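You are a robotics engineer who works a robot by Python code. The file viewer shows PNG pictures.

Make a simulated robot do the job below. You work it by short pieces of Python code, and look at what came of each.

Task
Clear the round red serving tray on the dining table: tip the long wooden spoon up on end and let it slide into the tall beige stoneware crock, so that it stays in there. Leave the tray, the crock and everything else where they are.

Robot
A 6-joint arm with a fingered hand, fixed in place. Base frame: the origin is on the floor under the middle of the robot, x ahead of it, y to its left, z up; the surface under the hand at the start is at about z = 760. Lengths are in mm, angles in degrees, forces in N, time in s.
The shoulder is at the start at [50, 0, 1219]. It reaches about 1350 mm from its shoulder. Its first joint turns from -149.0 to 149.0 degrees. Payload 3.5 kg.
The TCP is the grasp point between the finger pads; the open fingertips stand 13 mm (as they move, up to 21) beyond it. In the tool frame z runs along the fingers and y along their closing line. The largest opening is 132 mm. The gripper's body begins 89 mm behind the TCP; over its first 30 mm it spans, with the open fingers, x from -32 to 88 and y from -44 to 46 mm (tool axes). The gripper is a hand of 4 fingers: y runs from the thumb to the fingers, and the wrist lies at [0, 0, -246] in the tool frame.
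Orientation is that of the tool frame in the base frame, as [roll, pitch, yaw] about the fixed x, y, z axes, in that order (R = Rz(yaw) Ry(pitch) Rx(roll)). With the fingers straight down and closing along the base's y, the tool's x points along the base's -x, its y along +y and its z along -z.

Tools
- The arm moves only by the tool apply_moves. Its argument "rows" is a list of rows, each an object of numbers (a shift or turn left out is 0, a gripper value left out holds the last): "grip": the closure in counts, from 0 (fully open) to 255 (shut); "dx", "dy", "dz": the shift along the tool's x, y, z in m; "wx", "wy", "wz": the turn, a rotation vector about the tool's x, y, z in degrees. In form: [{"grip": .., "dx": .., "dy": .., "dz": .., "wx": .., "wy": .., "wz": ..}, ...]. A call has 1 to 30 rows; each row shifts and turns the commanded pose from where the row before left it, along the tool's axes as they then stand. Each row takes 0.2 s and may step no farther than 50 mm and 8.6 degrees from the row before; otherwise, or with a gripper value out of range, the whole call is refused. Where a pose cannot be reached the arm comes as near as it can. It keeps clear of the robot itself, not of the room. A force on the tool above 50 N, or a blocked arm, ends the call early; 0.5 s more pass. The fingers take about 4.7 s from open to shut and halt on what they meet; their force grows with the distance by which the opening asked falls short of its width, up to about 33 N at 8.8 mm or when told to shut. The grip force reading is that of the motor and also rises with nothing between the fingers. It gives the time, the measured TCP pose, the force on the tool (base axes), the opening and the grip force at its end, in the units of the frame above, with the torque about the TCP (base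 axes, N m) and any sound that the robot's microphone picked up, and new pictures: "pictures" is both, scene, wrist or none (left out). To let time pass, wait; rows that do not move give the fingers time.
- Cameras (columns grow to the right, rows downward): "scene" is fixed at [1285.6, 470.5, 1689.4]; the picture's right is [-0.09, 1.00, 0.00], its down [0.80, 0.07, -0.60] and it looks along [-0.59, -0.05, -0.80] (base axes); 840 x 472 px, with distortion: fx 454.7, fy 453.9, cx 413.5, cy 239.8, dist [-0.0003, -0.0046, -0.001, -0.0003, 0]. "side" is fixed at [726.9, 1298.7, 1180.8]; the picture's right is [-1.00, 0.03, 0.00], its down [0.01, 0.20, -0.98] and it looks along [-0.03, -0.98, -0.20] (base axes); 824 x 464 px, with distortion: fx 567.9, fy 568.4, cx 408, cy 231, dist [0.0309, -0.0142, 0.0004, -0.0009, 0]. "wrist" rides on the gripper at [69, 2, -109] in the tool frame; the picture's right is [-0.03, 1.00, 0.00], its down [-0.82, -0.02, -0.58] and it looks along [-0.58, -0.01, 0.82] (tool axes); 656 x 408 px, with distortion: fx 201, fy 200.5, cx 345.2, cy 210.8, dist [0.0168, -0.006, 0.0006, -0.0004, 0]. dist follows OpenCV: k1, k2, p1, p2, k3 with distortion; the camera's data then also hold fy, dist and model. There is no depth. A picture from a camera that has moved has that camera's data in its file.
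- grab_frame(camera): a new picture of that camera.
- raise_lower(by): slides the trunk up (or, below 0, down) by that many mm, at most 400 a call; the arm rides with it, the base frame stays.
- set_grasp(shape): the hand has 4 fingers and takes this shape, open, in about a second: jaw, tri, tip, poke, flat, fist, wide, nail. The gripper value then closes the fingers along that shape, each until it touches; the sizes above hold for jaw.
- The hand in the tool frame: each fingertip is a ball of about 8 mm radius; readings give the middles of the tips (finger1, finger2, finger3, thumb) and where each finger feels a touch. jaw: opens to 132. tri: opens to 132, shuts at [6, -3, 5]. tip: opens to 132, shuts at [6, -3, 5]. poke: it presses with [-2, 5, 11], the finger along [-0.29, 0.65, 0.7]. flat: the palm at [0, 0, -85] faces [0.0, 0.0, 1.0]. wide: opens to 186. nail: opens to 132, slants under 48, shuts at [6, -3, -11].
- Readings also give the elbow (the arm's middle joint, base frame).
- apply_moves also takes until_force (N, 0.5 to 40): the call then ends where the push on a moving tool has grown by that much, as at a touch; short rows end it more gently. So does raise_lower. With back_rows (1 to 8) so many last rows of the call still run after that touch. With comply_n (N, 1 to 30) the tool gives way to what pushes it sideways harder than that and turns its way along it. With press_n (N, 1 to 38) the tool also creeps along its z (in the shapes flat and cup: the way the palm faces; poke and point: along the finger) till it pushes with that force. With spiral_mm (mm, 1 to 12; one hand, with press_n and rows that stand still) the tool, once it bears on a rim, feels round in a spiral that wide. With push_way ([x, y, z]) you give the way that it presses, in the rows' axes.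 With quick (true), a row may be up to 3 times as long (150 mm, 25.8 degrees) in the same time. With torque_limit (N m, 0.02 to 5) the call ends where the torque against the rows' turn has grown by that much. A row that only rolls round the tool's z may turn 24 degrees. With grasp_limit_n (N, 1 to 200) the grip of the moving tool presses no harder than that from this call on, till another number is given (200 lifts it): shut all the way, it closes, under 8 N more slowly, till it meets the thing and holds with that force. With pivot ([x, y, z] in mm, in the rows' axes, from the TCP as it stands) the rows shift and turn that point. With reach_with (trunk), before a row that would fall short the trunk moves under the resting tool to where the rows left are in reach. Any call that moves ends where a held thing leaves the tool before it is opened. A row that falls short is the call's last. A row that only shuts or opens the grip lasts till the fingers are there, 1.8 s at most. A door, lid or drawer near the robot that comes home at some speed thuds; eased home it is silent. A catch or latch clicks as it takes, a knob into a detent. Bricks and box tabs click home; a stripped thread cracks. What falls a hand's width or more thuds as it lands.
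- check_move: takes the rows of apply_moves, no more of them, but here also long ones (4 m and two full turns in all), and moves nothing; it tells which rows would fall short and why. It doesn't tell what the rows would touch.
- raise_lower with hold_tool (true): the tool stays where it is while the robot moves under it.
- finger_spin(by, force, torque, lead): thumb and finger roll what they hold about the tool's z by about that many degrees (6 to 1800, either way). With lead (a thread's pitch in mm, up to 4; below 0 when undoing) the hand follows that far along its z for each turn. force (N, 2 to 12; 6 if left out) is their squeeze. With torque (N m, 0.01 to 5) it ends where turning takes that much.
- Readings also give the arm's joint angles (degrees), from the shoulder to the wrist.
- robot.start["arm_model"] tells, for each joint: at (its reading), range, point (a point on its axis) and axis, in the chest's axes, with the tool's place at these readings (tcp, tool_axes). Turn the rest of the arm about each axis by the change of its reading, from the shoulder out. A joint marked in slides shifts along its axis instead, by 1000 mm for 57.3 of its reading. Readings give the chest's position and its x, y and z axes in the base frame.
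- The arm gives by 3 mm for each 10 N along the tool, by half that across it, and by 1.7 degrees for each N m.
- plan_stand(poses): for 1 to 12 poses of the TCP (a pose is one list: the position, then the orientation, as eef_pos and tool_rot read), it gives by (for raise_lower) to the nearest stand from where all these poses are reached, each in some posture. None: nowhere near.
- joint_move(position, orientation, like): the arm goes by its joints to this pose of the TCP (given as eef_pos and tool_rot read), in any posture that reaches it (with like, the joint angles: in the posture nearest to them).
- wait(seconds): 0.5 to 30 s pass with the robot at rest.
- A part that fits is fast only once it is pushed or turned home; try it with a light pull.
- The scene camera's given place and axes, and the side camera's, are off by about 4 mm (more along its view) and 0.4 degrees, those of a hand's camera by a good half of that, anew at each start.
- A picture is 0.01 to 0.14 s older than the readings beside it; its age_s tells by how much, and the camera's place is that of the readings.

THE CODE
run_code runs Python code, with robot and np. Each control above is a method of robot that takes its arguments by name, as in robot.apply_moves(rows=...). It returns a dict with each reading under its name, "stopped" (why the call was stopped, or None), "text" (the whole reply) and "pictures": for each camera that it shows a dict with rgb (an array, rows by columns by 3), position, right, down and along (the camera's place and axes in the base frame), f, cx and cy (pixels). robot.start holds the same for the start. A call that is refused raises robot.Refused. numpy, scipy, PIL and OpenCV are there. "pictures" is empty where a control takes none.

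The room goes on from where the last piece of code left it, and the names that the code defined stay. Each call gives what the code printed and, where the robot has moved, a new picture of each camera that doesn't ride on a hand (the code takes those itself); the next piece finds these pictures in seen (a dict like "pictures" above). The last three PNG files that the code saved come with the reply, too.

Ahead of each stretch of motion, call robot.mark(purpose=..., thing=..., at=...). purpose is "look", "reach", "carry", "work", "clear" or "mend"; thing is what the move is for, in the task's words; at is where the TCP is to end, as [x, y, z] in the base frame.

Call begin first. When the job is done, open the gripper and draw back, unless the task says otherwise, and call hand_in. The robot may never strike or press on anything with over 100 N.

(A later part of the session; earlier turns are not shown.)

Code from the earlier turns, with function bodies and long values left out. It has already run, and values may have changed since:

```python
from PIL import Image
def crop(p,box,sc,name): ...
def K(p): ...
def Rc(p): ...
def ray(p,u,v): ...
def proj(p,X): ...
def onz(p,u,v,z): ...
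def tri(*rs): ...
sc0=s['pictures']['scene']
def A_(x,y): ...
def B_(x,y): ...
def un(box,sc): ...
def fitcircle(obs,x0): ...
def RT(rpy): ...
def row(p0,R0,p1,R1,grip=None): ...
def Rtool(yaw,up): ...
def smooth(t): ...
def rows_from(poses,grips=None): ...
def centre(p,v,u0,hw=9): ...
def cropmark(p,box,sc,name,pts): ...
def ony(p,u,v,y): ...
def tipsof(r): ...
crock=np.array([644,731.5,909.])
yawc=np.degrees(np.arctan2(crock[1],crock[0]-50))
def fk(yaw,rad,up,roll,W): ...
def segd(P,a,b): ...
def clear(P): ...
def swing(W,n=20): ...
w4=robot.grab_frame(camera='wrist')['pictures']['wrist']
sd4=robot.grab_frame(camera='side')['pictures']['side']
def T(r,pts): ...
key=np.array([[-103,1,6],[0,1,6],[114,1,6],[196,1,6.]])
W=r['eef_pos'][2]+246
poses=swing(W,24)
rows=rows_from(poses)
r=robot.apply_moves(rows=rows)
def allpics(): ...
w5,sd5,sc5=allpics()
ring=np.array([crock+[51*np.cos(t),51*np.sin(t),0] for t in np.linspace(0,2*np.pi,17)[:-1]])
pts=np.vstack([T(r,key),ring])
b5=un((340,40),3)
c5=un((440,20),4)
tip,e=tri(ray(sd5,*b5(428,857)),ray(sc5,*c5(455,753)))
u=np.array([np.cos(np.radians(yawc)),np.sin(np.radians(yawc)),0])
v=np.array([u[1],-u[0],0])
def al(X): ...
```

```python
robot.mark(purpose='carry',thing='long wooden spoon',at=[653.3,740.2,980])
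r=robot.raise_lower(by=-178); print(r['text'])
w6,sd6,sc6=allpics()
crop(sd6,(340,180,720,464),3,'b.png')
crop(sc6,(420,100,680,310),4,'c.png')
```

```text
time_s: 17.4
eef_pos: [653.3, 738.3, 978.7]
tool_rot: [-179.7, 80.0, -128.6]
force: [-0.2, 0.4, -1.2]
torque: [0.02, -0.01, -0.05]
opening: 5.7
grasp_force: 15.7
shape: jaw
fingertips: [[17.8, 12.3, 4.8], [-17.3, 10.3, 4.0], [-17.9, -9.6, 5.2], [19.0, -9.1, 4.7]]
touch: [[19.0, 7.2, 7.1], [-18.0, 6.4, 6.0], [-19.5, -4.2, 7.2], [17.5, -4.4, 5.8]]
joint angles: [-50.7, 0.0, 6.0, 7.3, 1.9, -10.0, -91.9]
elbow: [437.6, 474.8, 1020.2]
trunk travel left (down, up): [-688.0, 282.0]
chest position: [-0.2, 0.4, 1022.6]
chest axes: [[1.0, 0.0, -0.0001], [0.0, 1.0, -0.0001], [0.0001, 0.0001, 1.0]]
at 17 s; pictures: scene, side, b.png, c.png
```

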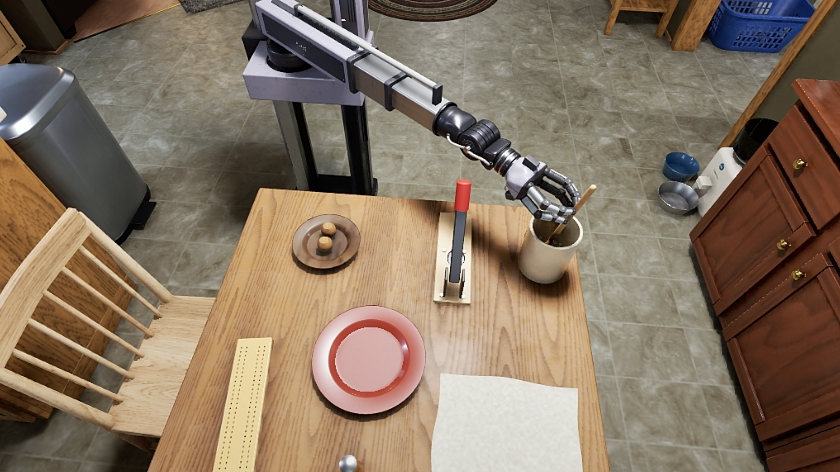

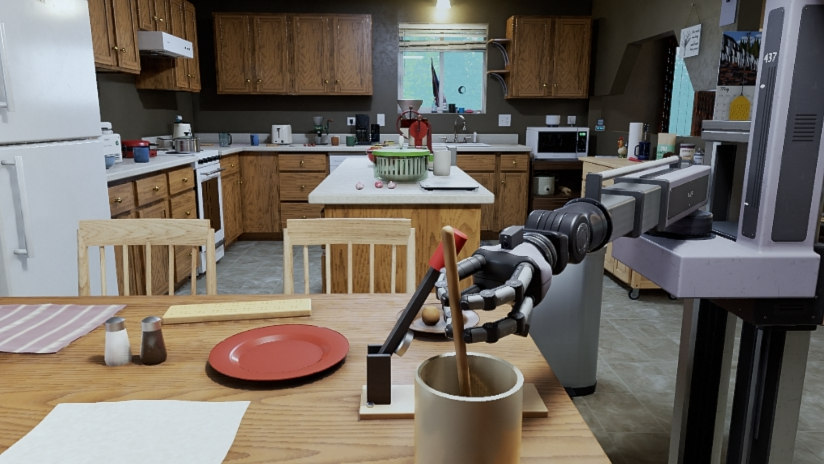

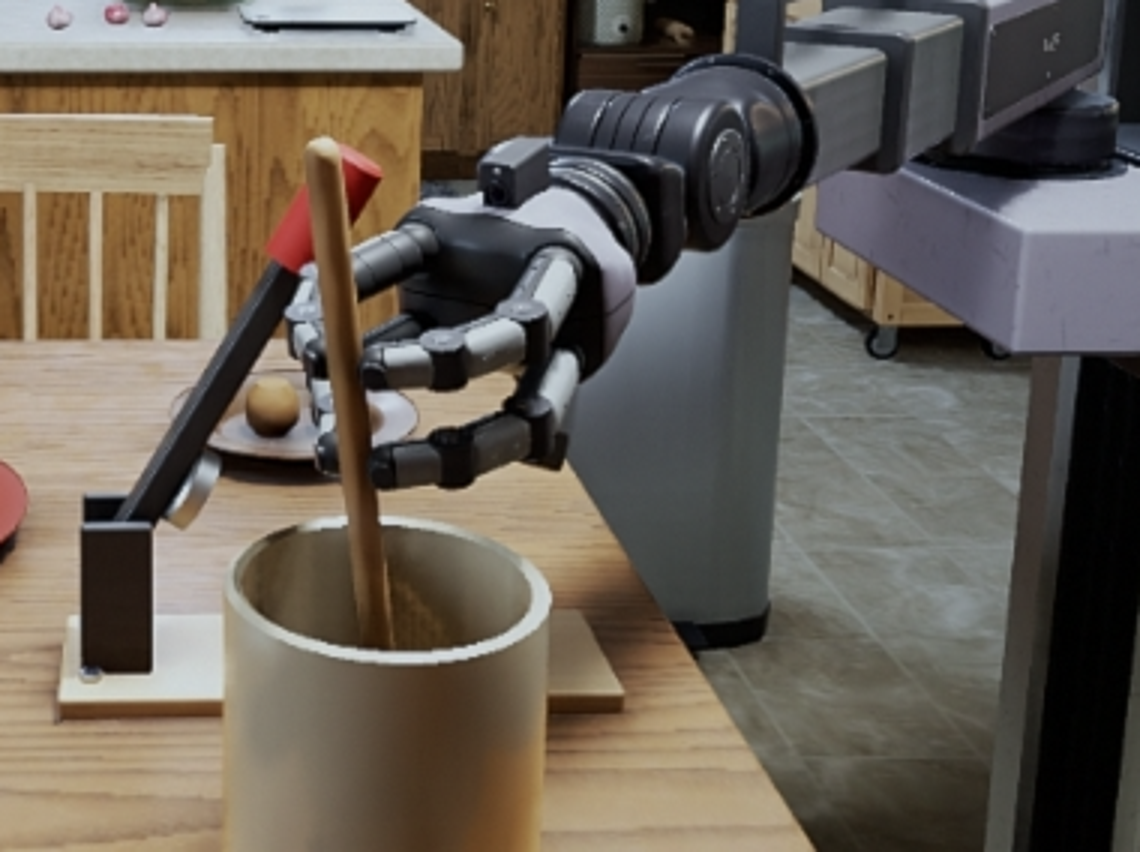

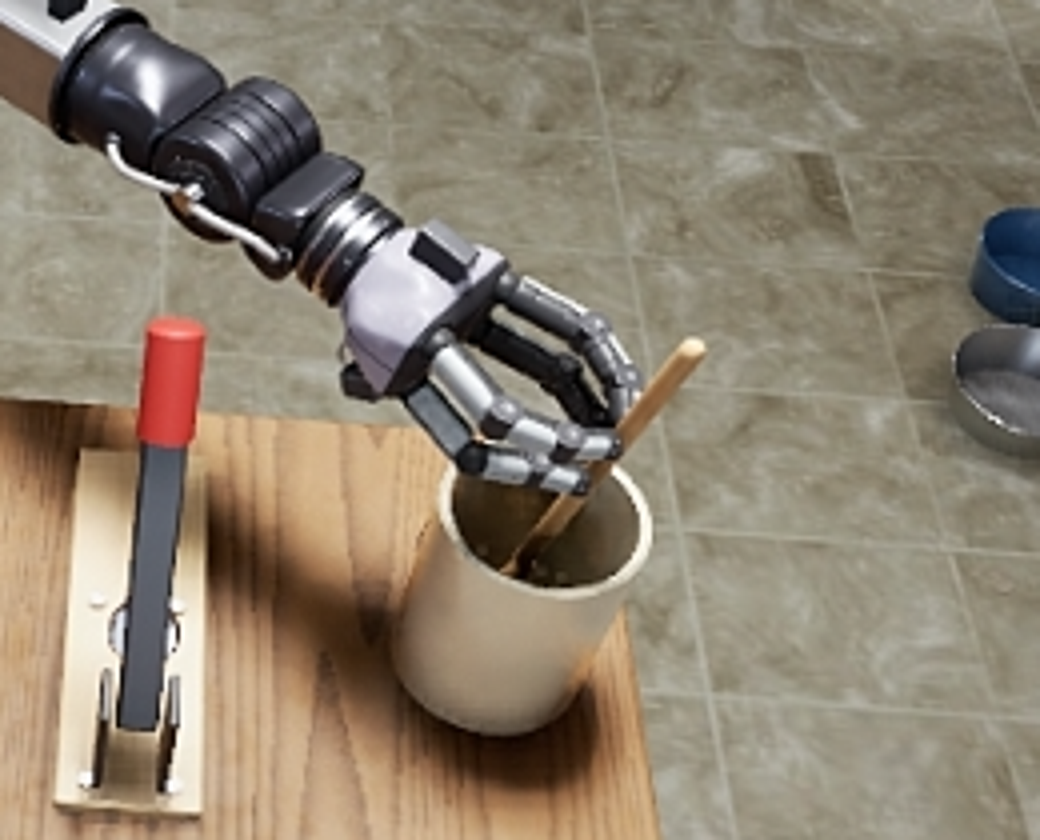

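```python
robot.mark(purpose='clear',thing='long wooden spoon',at=r['eef_pos'])
r=robot.apply_moves(rows=[dict(grip=170)]); print(r['text'])
w7,sd7,sc7=allpics()
crop(sd7,(340,180,720,464),3,'b.png')
crop(sc7,(420,100,680,310),4,'c.png')
```

```text
time_s: 18.8
eef_pos: [652.5, 740.0, 980.4]
tool_rot: [-179.9, 80.0, -128.9]
force: [0.5, 0.1, 0.2]
mean force: [0.04, -0.15, -0.02]
torque: [-0.02, -0.01, 0.0]
opening: 44.3
grasp_force: 0.1
shape: jaw
fingertips: [[17.9, 29.5, 5.1], [-18.0, 28.9, 5.1], [-17.8, -29.2, 5.4], [18.6, -29.3, 5.3]]
joint angles: [-50.7, 0.0, 6.0, 7.3, 1.8, -10.1, -91.9]
elbow: [437.9, 472.1, 1023.6]
joints allow a turn about the tool's z of: [260.0, -80.0]
trunk travel left (down, up): [-688.0, 282.0]
chest position: [-0.2, 1.2, 1023.3]
chest axes: [[1.0, 0.0, 0.0], [0.0, 1.0, 0.0], [0.0, 0.0, 1.0]]
at 19 s; pictures: scene, side, b.png, c.png
```

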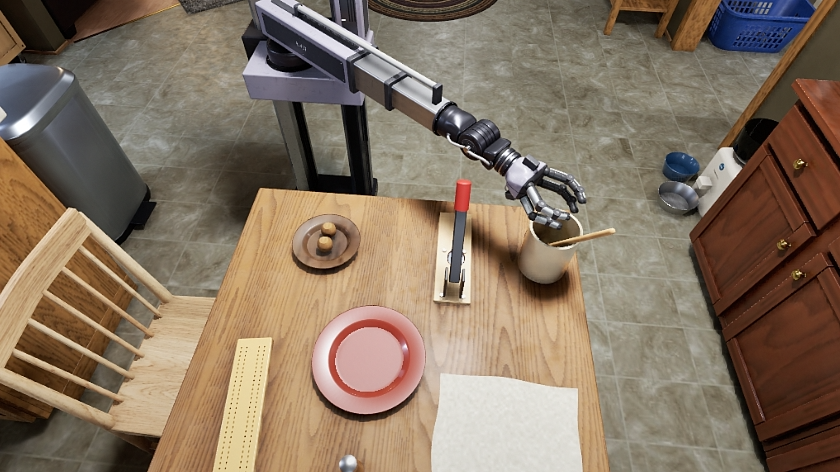

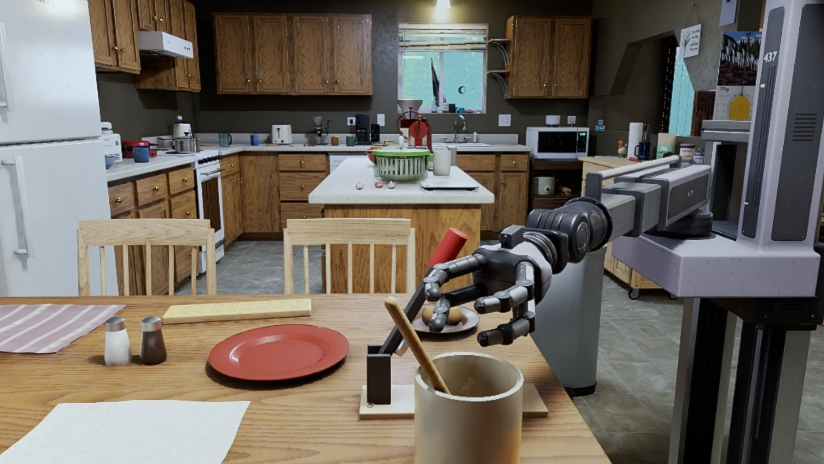

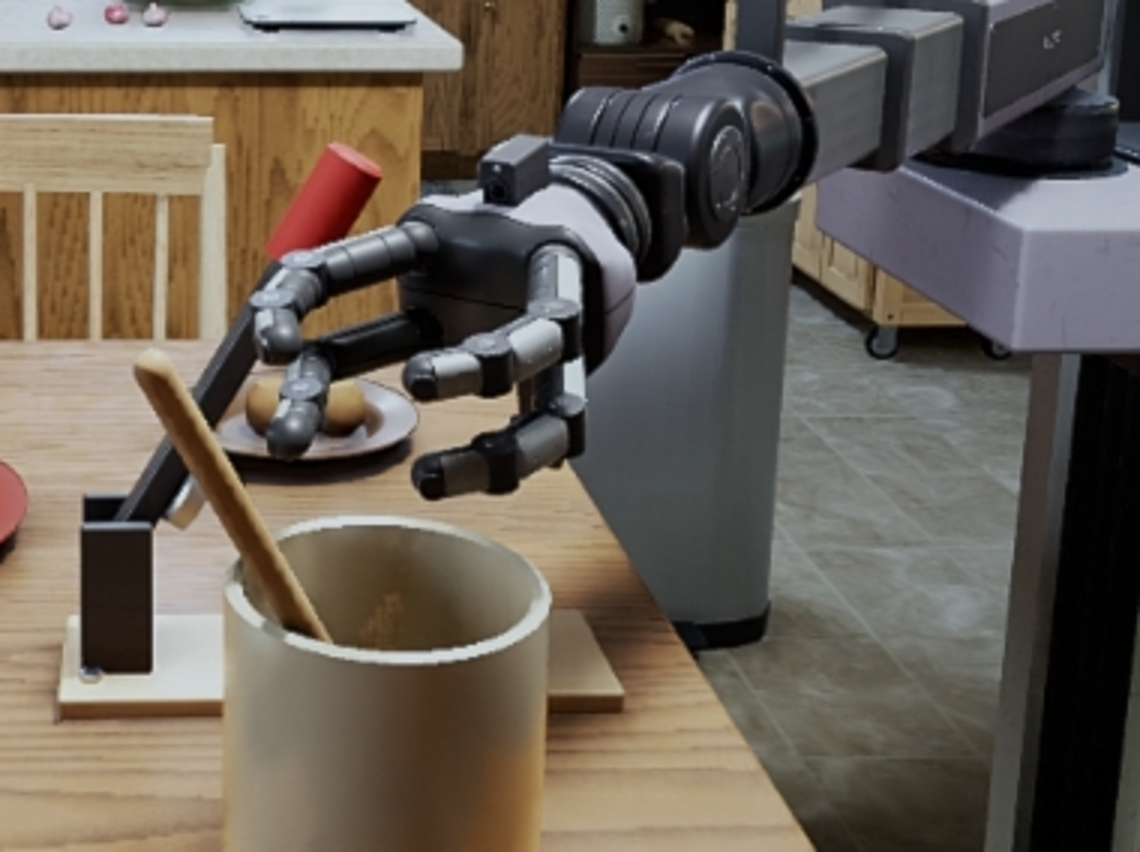

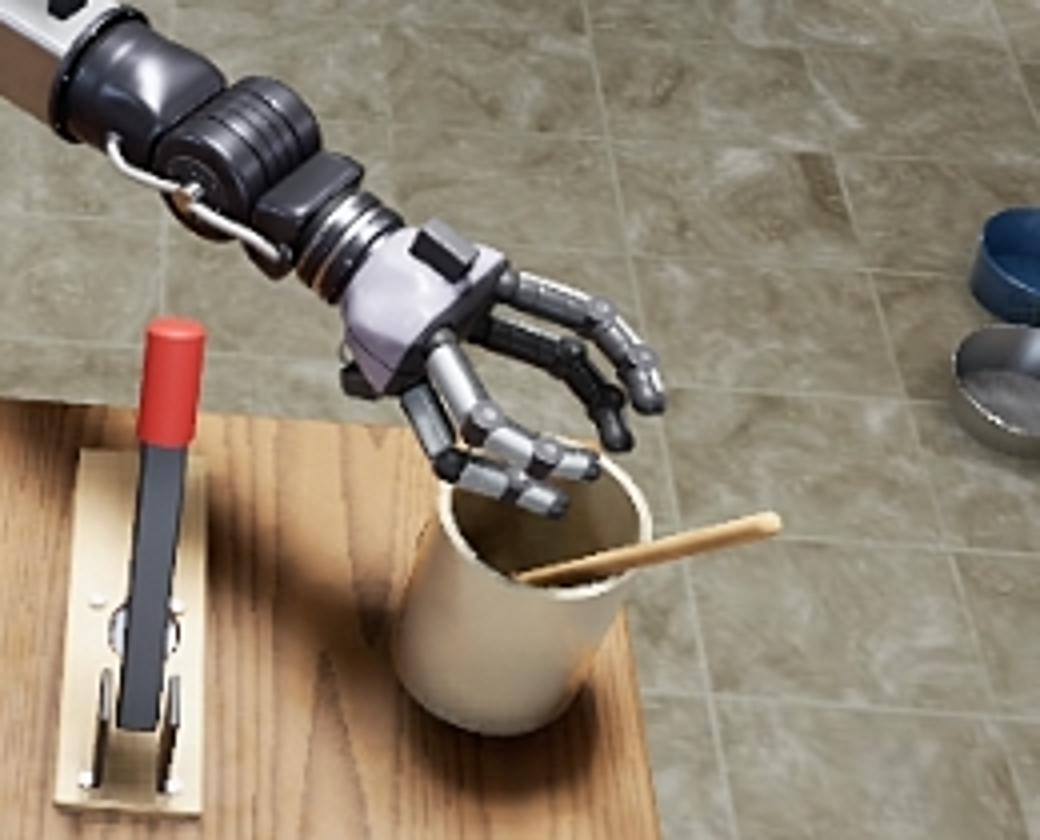

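```python
robot.mark(purpose='clear',thing='long wooden spoon',at=[652.5,740,1160])
r=robot.raise_lower(by=180); print(r['text'])
w8,sd8,sc8=allpics()
crop(sd8,(340,180,720,464),3,'b.png')
crop(sc8,(420,100,680,310),4,'c.png')
Image.fromarray(np.vstack([np.abs(sc8['rgb'].astype(int)-sc0['rgb']).clip(0,85).astype(np.uint8)*3,np.abs(sc8['rgb'].astype(int)-sc7['rgb']).clip(0,85).astype(np.uint8)*3])).save('a.png')
b7=un((340,180),3); c7=un((420,100),4)
top,e=tri(ray(sd7,*b7(147,355)),ray(sc7,*c7(778,521))); rimp,e2=tri(ray(sd7,*b7(280,590)),ray(sc7,*c7(610,561)))
d=(rimp-top)/np.linalg.norm(rimp-top); print(top,e,rimp,e2,'bowl tip',top+298*d)
```

```text
time_s: 21.4
eef_pos: [652.9, 740.1, 1159.3]
tool_rot: [-179.9, 80.1, -128.9]
force: [0.4, -0.6, 0.0]
torque: [0.0, 0.03, -0.01]
opening: 44.7
grasp_force: 0.0
shape: jaw
fingertips: [[18.2, 30.1, 5.3], [-18.1, 29.9, 5.8], [-18.3, -30.7, 5.1], [18.6, -29.3, 5.3]]
joint angles: [-50.7, 0.0, 6.0, 7.3, 1.8, -10.0, -91.9]
elbow: [436.9, 474.5, 1204.6]
trunk travel left (down, up): [-868.0, 102.0]
chest position: [-1.0, -0.0, 1202.6]
chest axes: [[1.0, 0.0, 0.0], [0.0, 1.0, 0.0], [0.0, 0.0, 1.0]]
[ 730.143  799.714 1016.343] [1.1118639385749656, 1.1118639385748765] [684.634 754.736 917.384] [0.39759340618897654, 0.3975934061888086] bowl tip [615.059 685.975 766.097]
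at 21 s; pictures: scene, side, b.png, c.png, a.png
```

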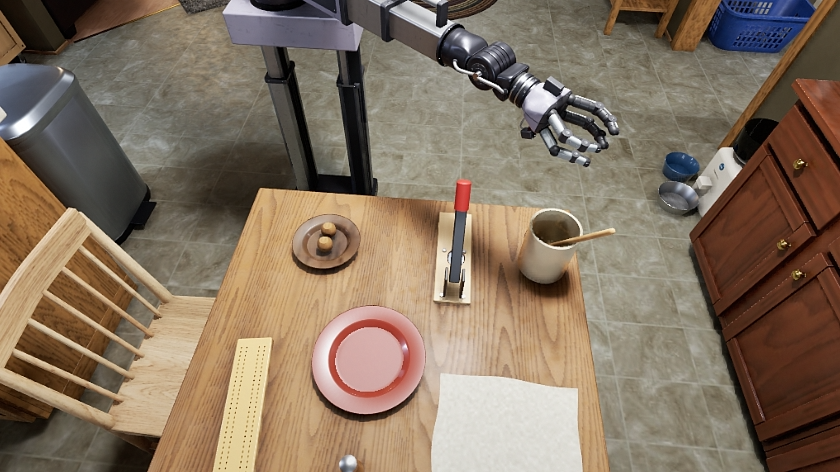

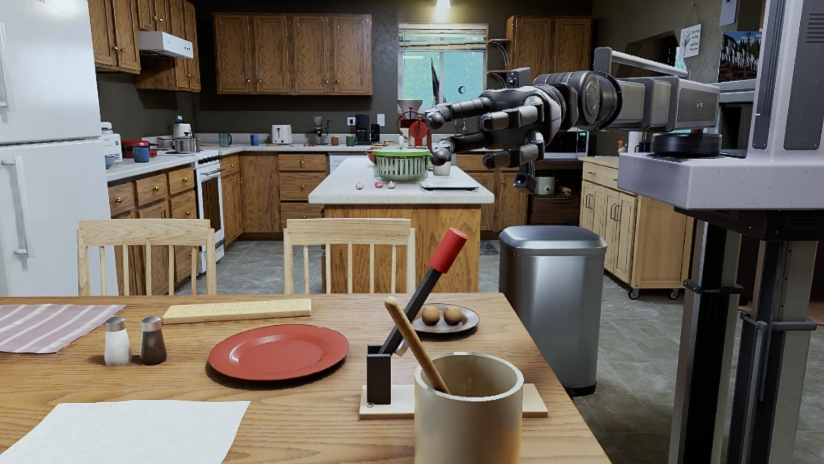

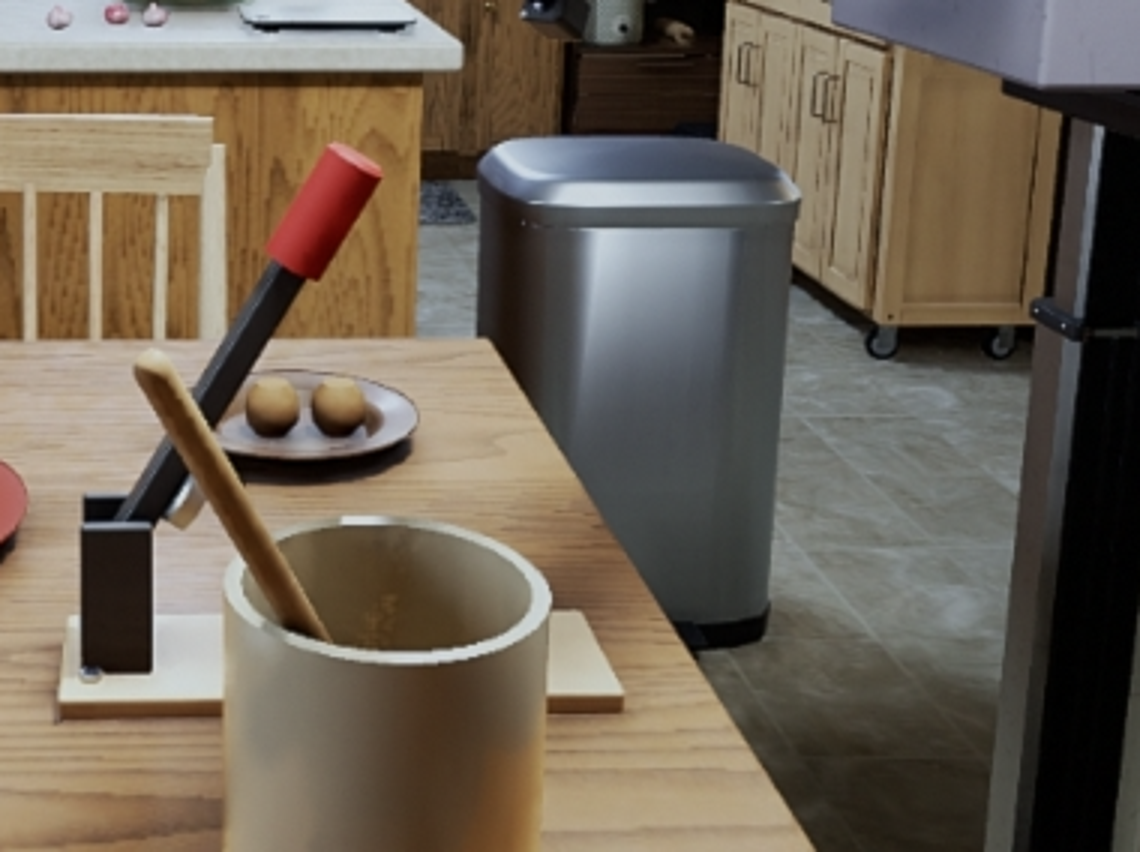

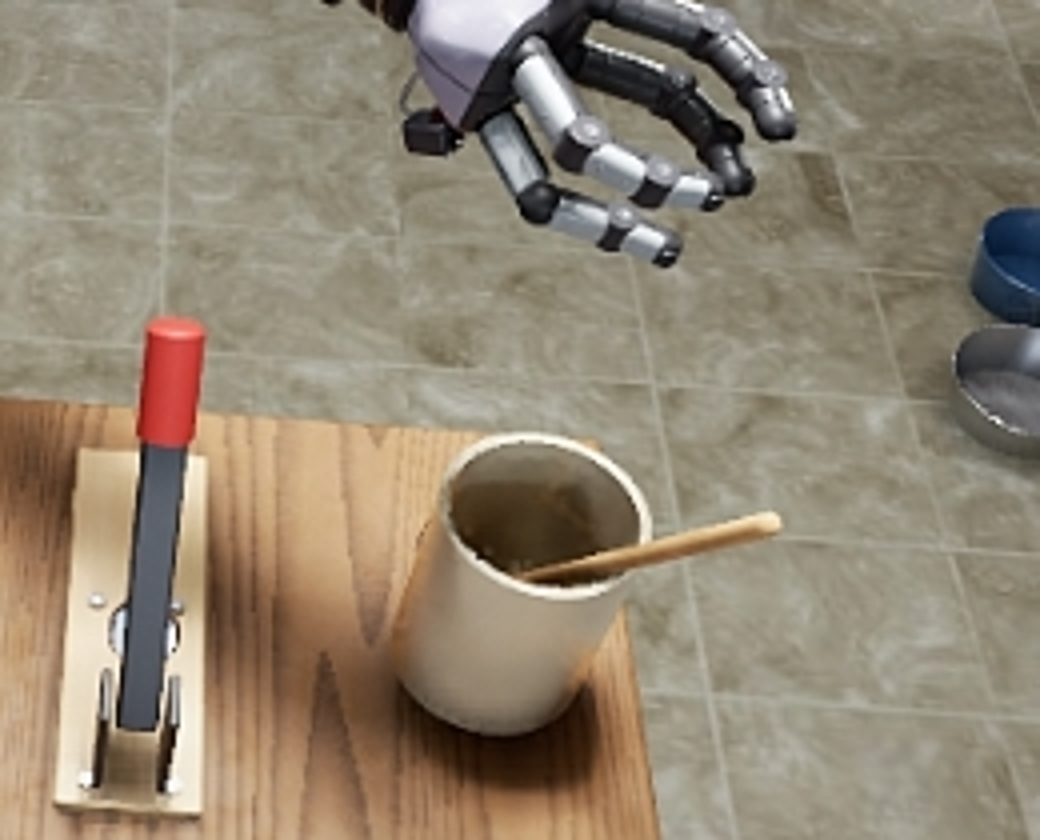

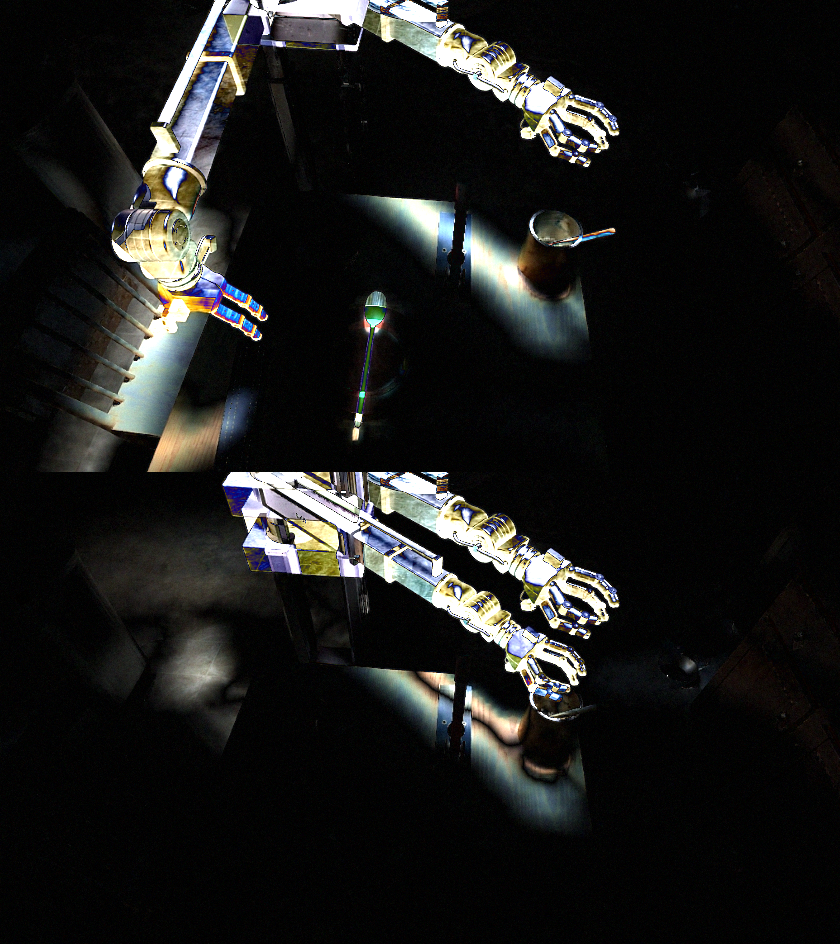

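Request:
hand_in()

```text
Handed in.
```

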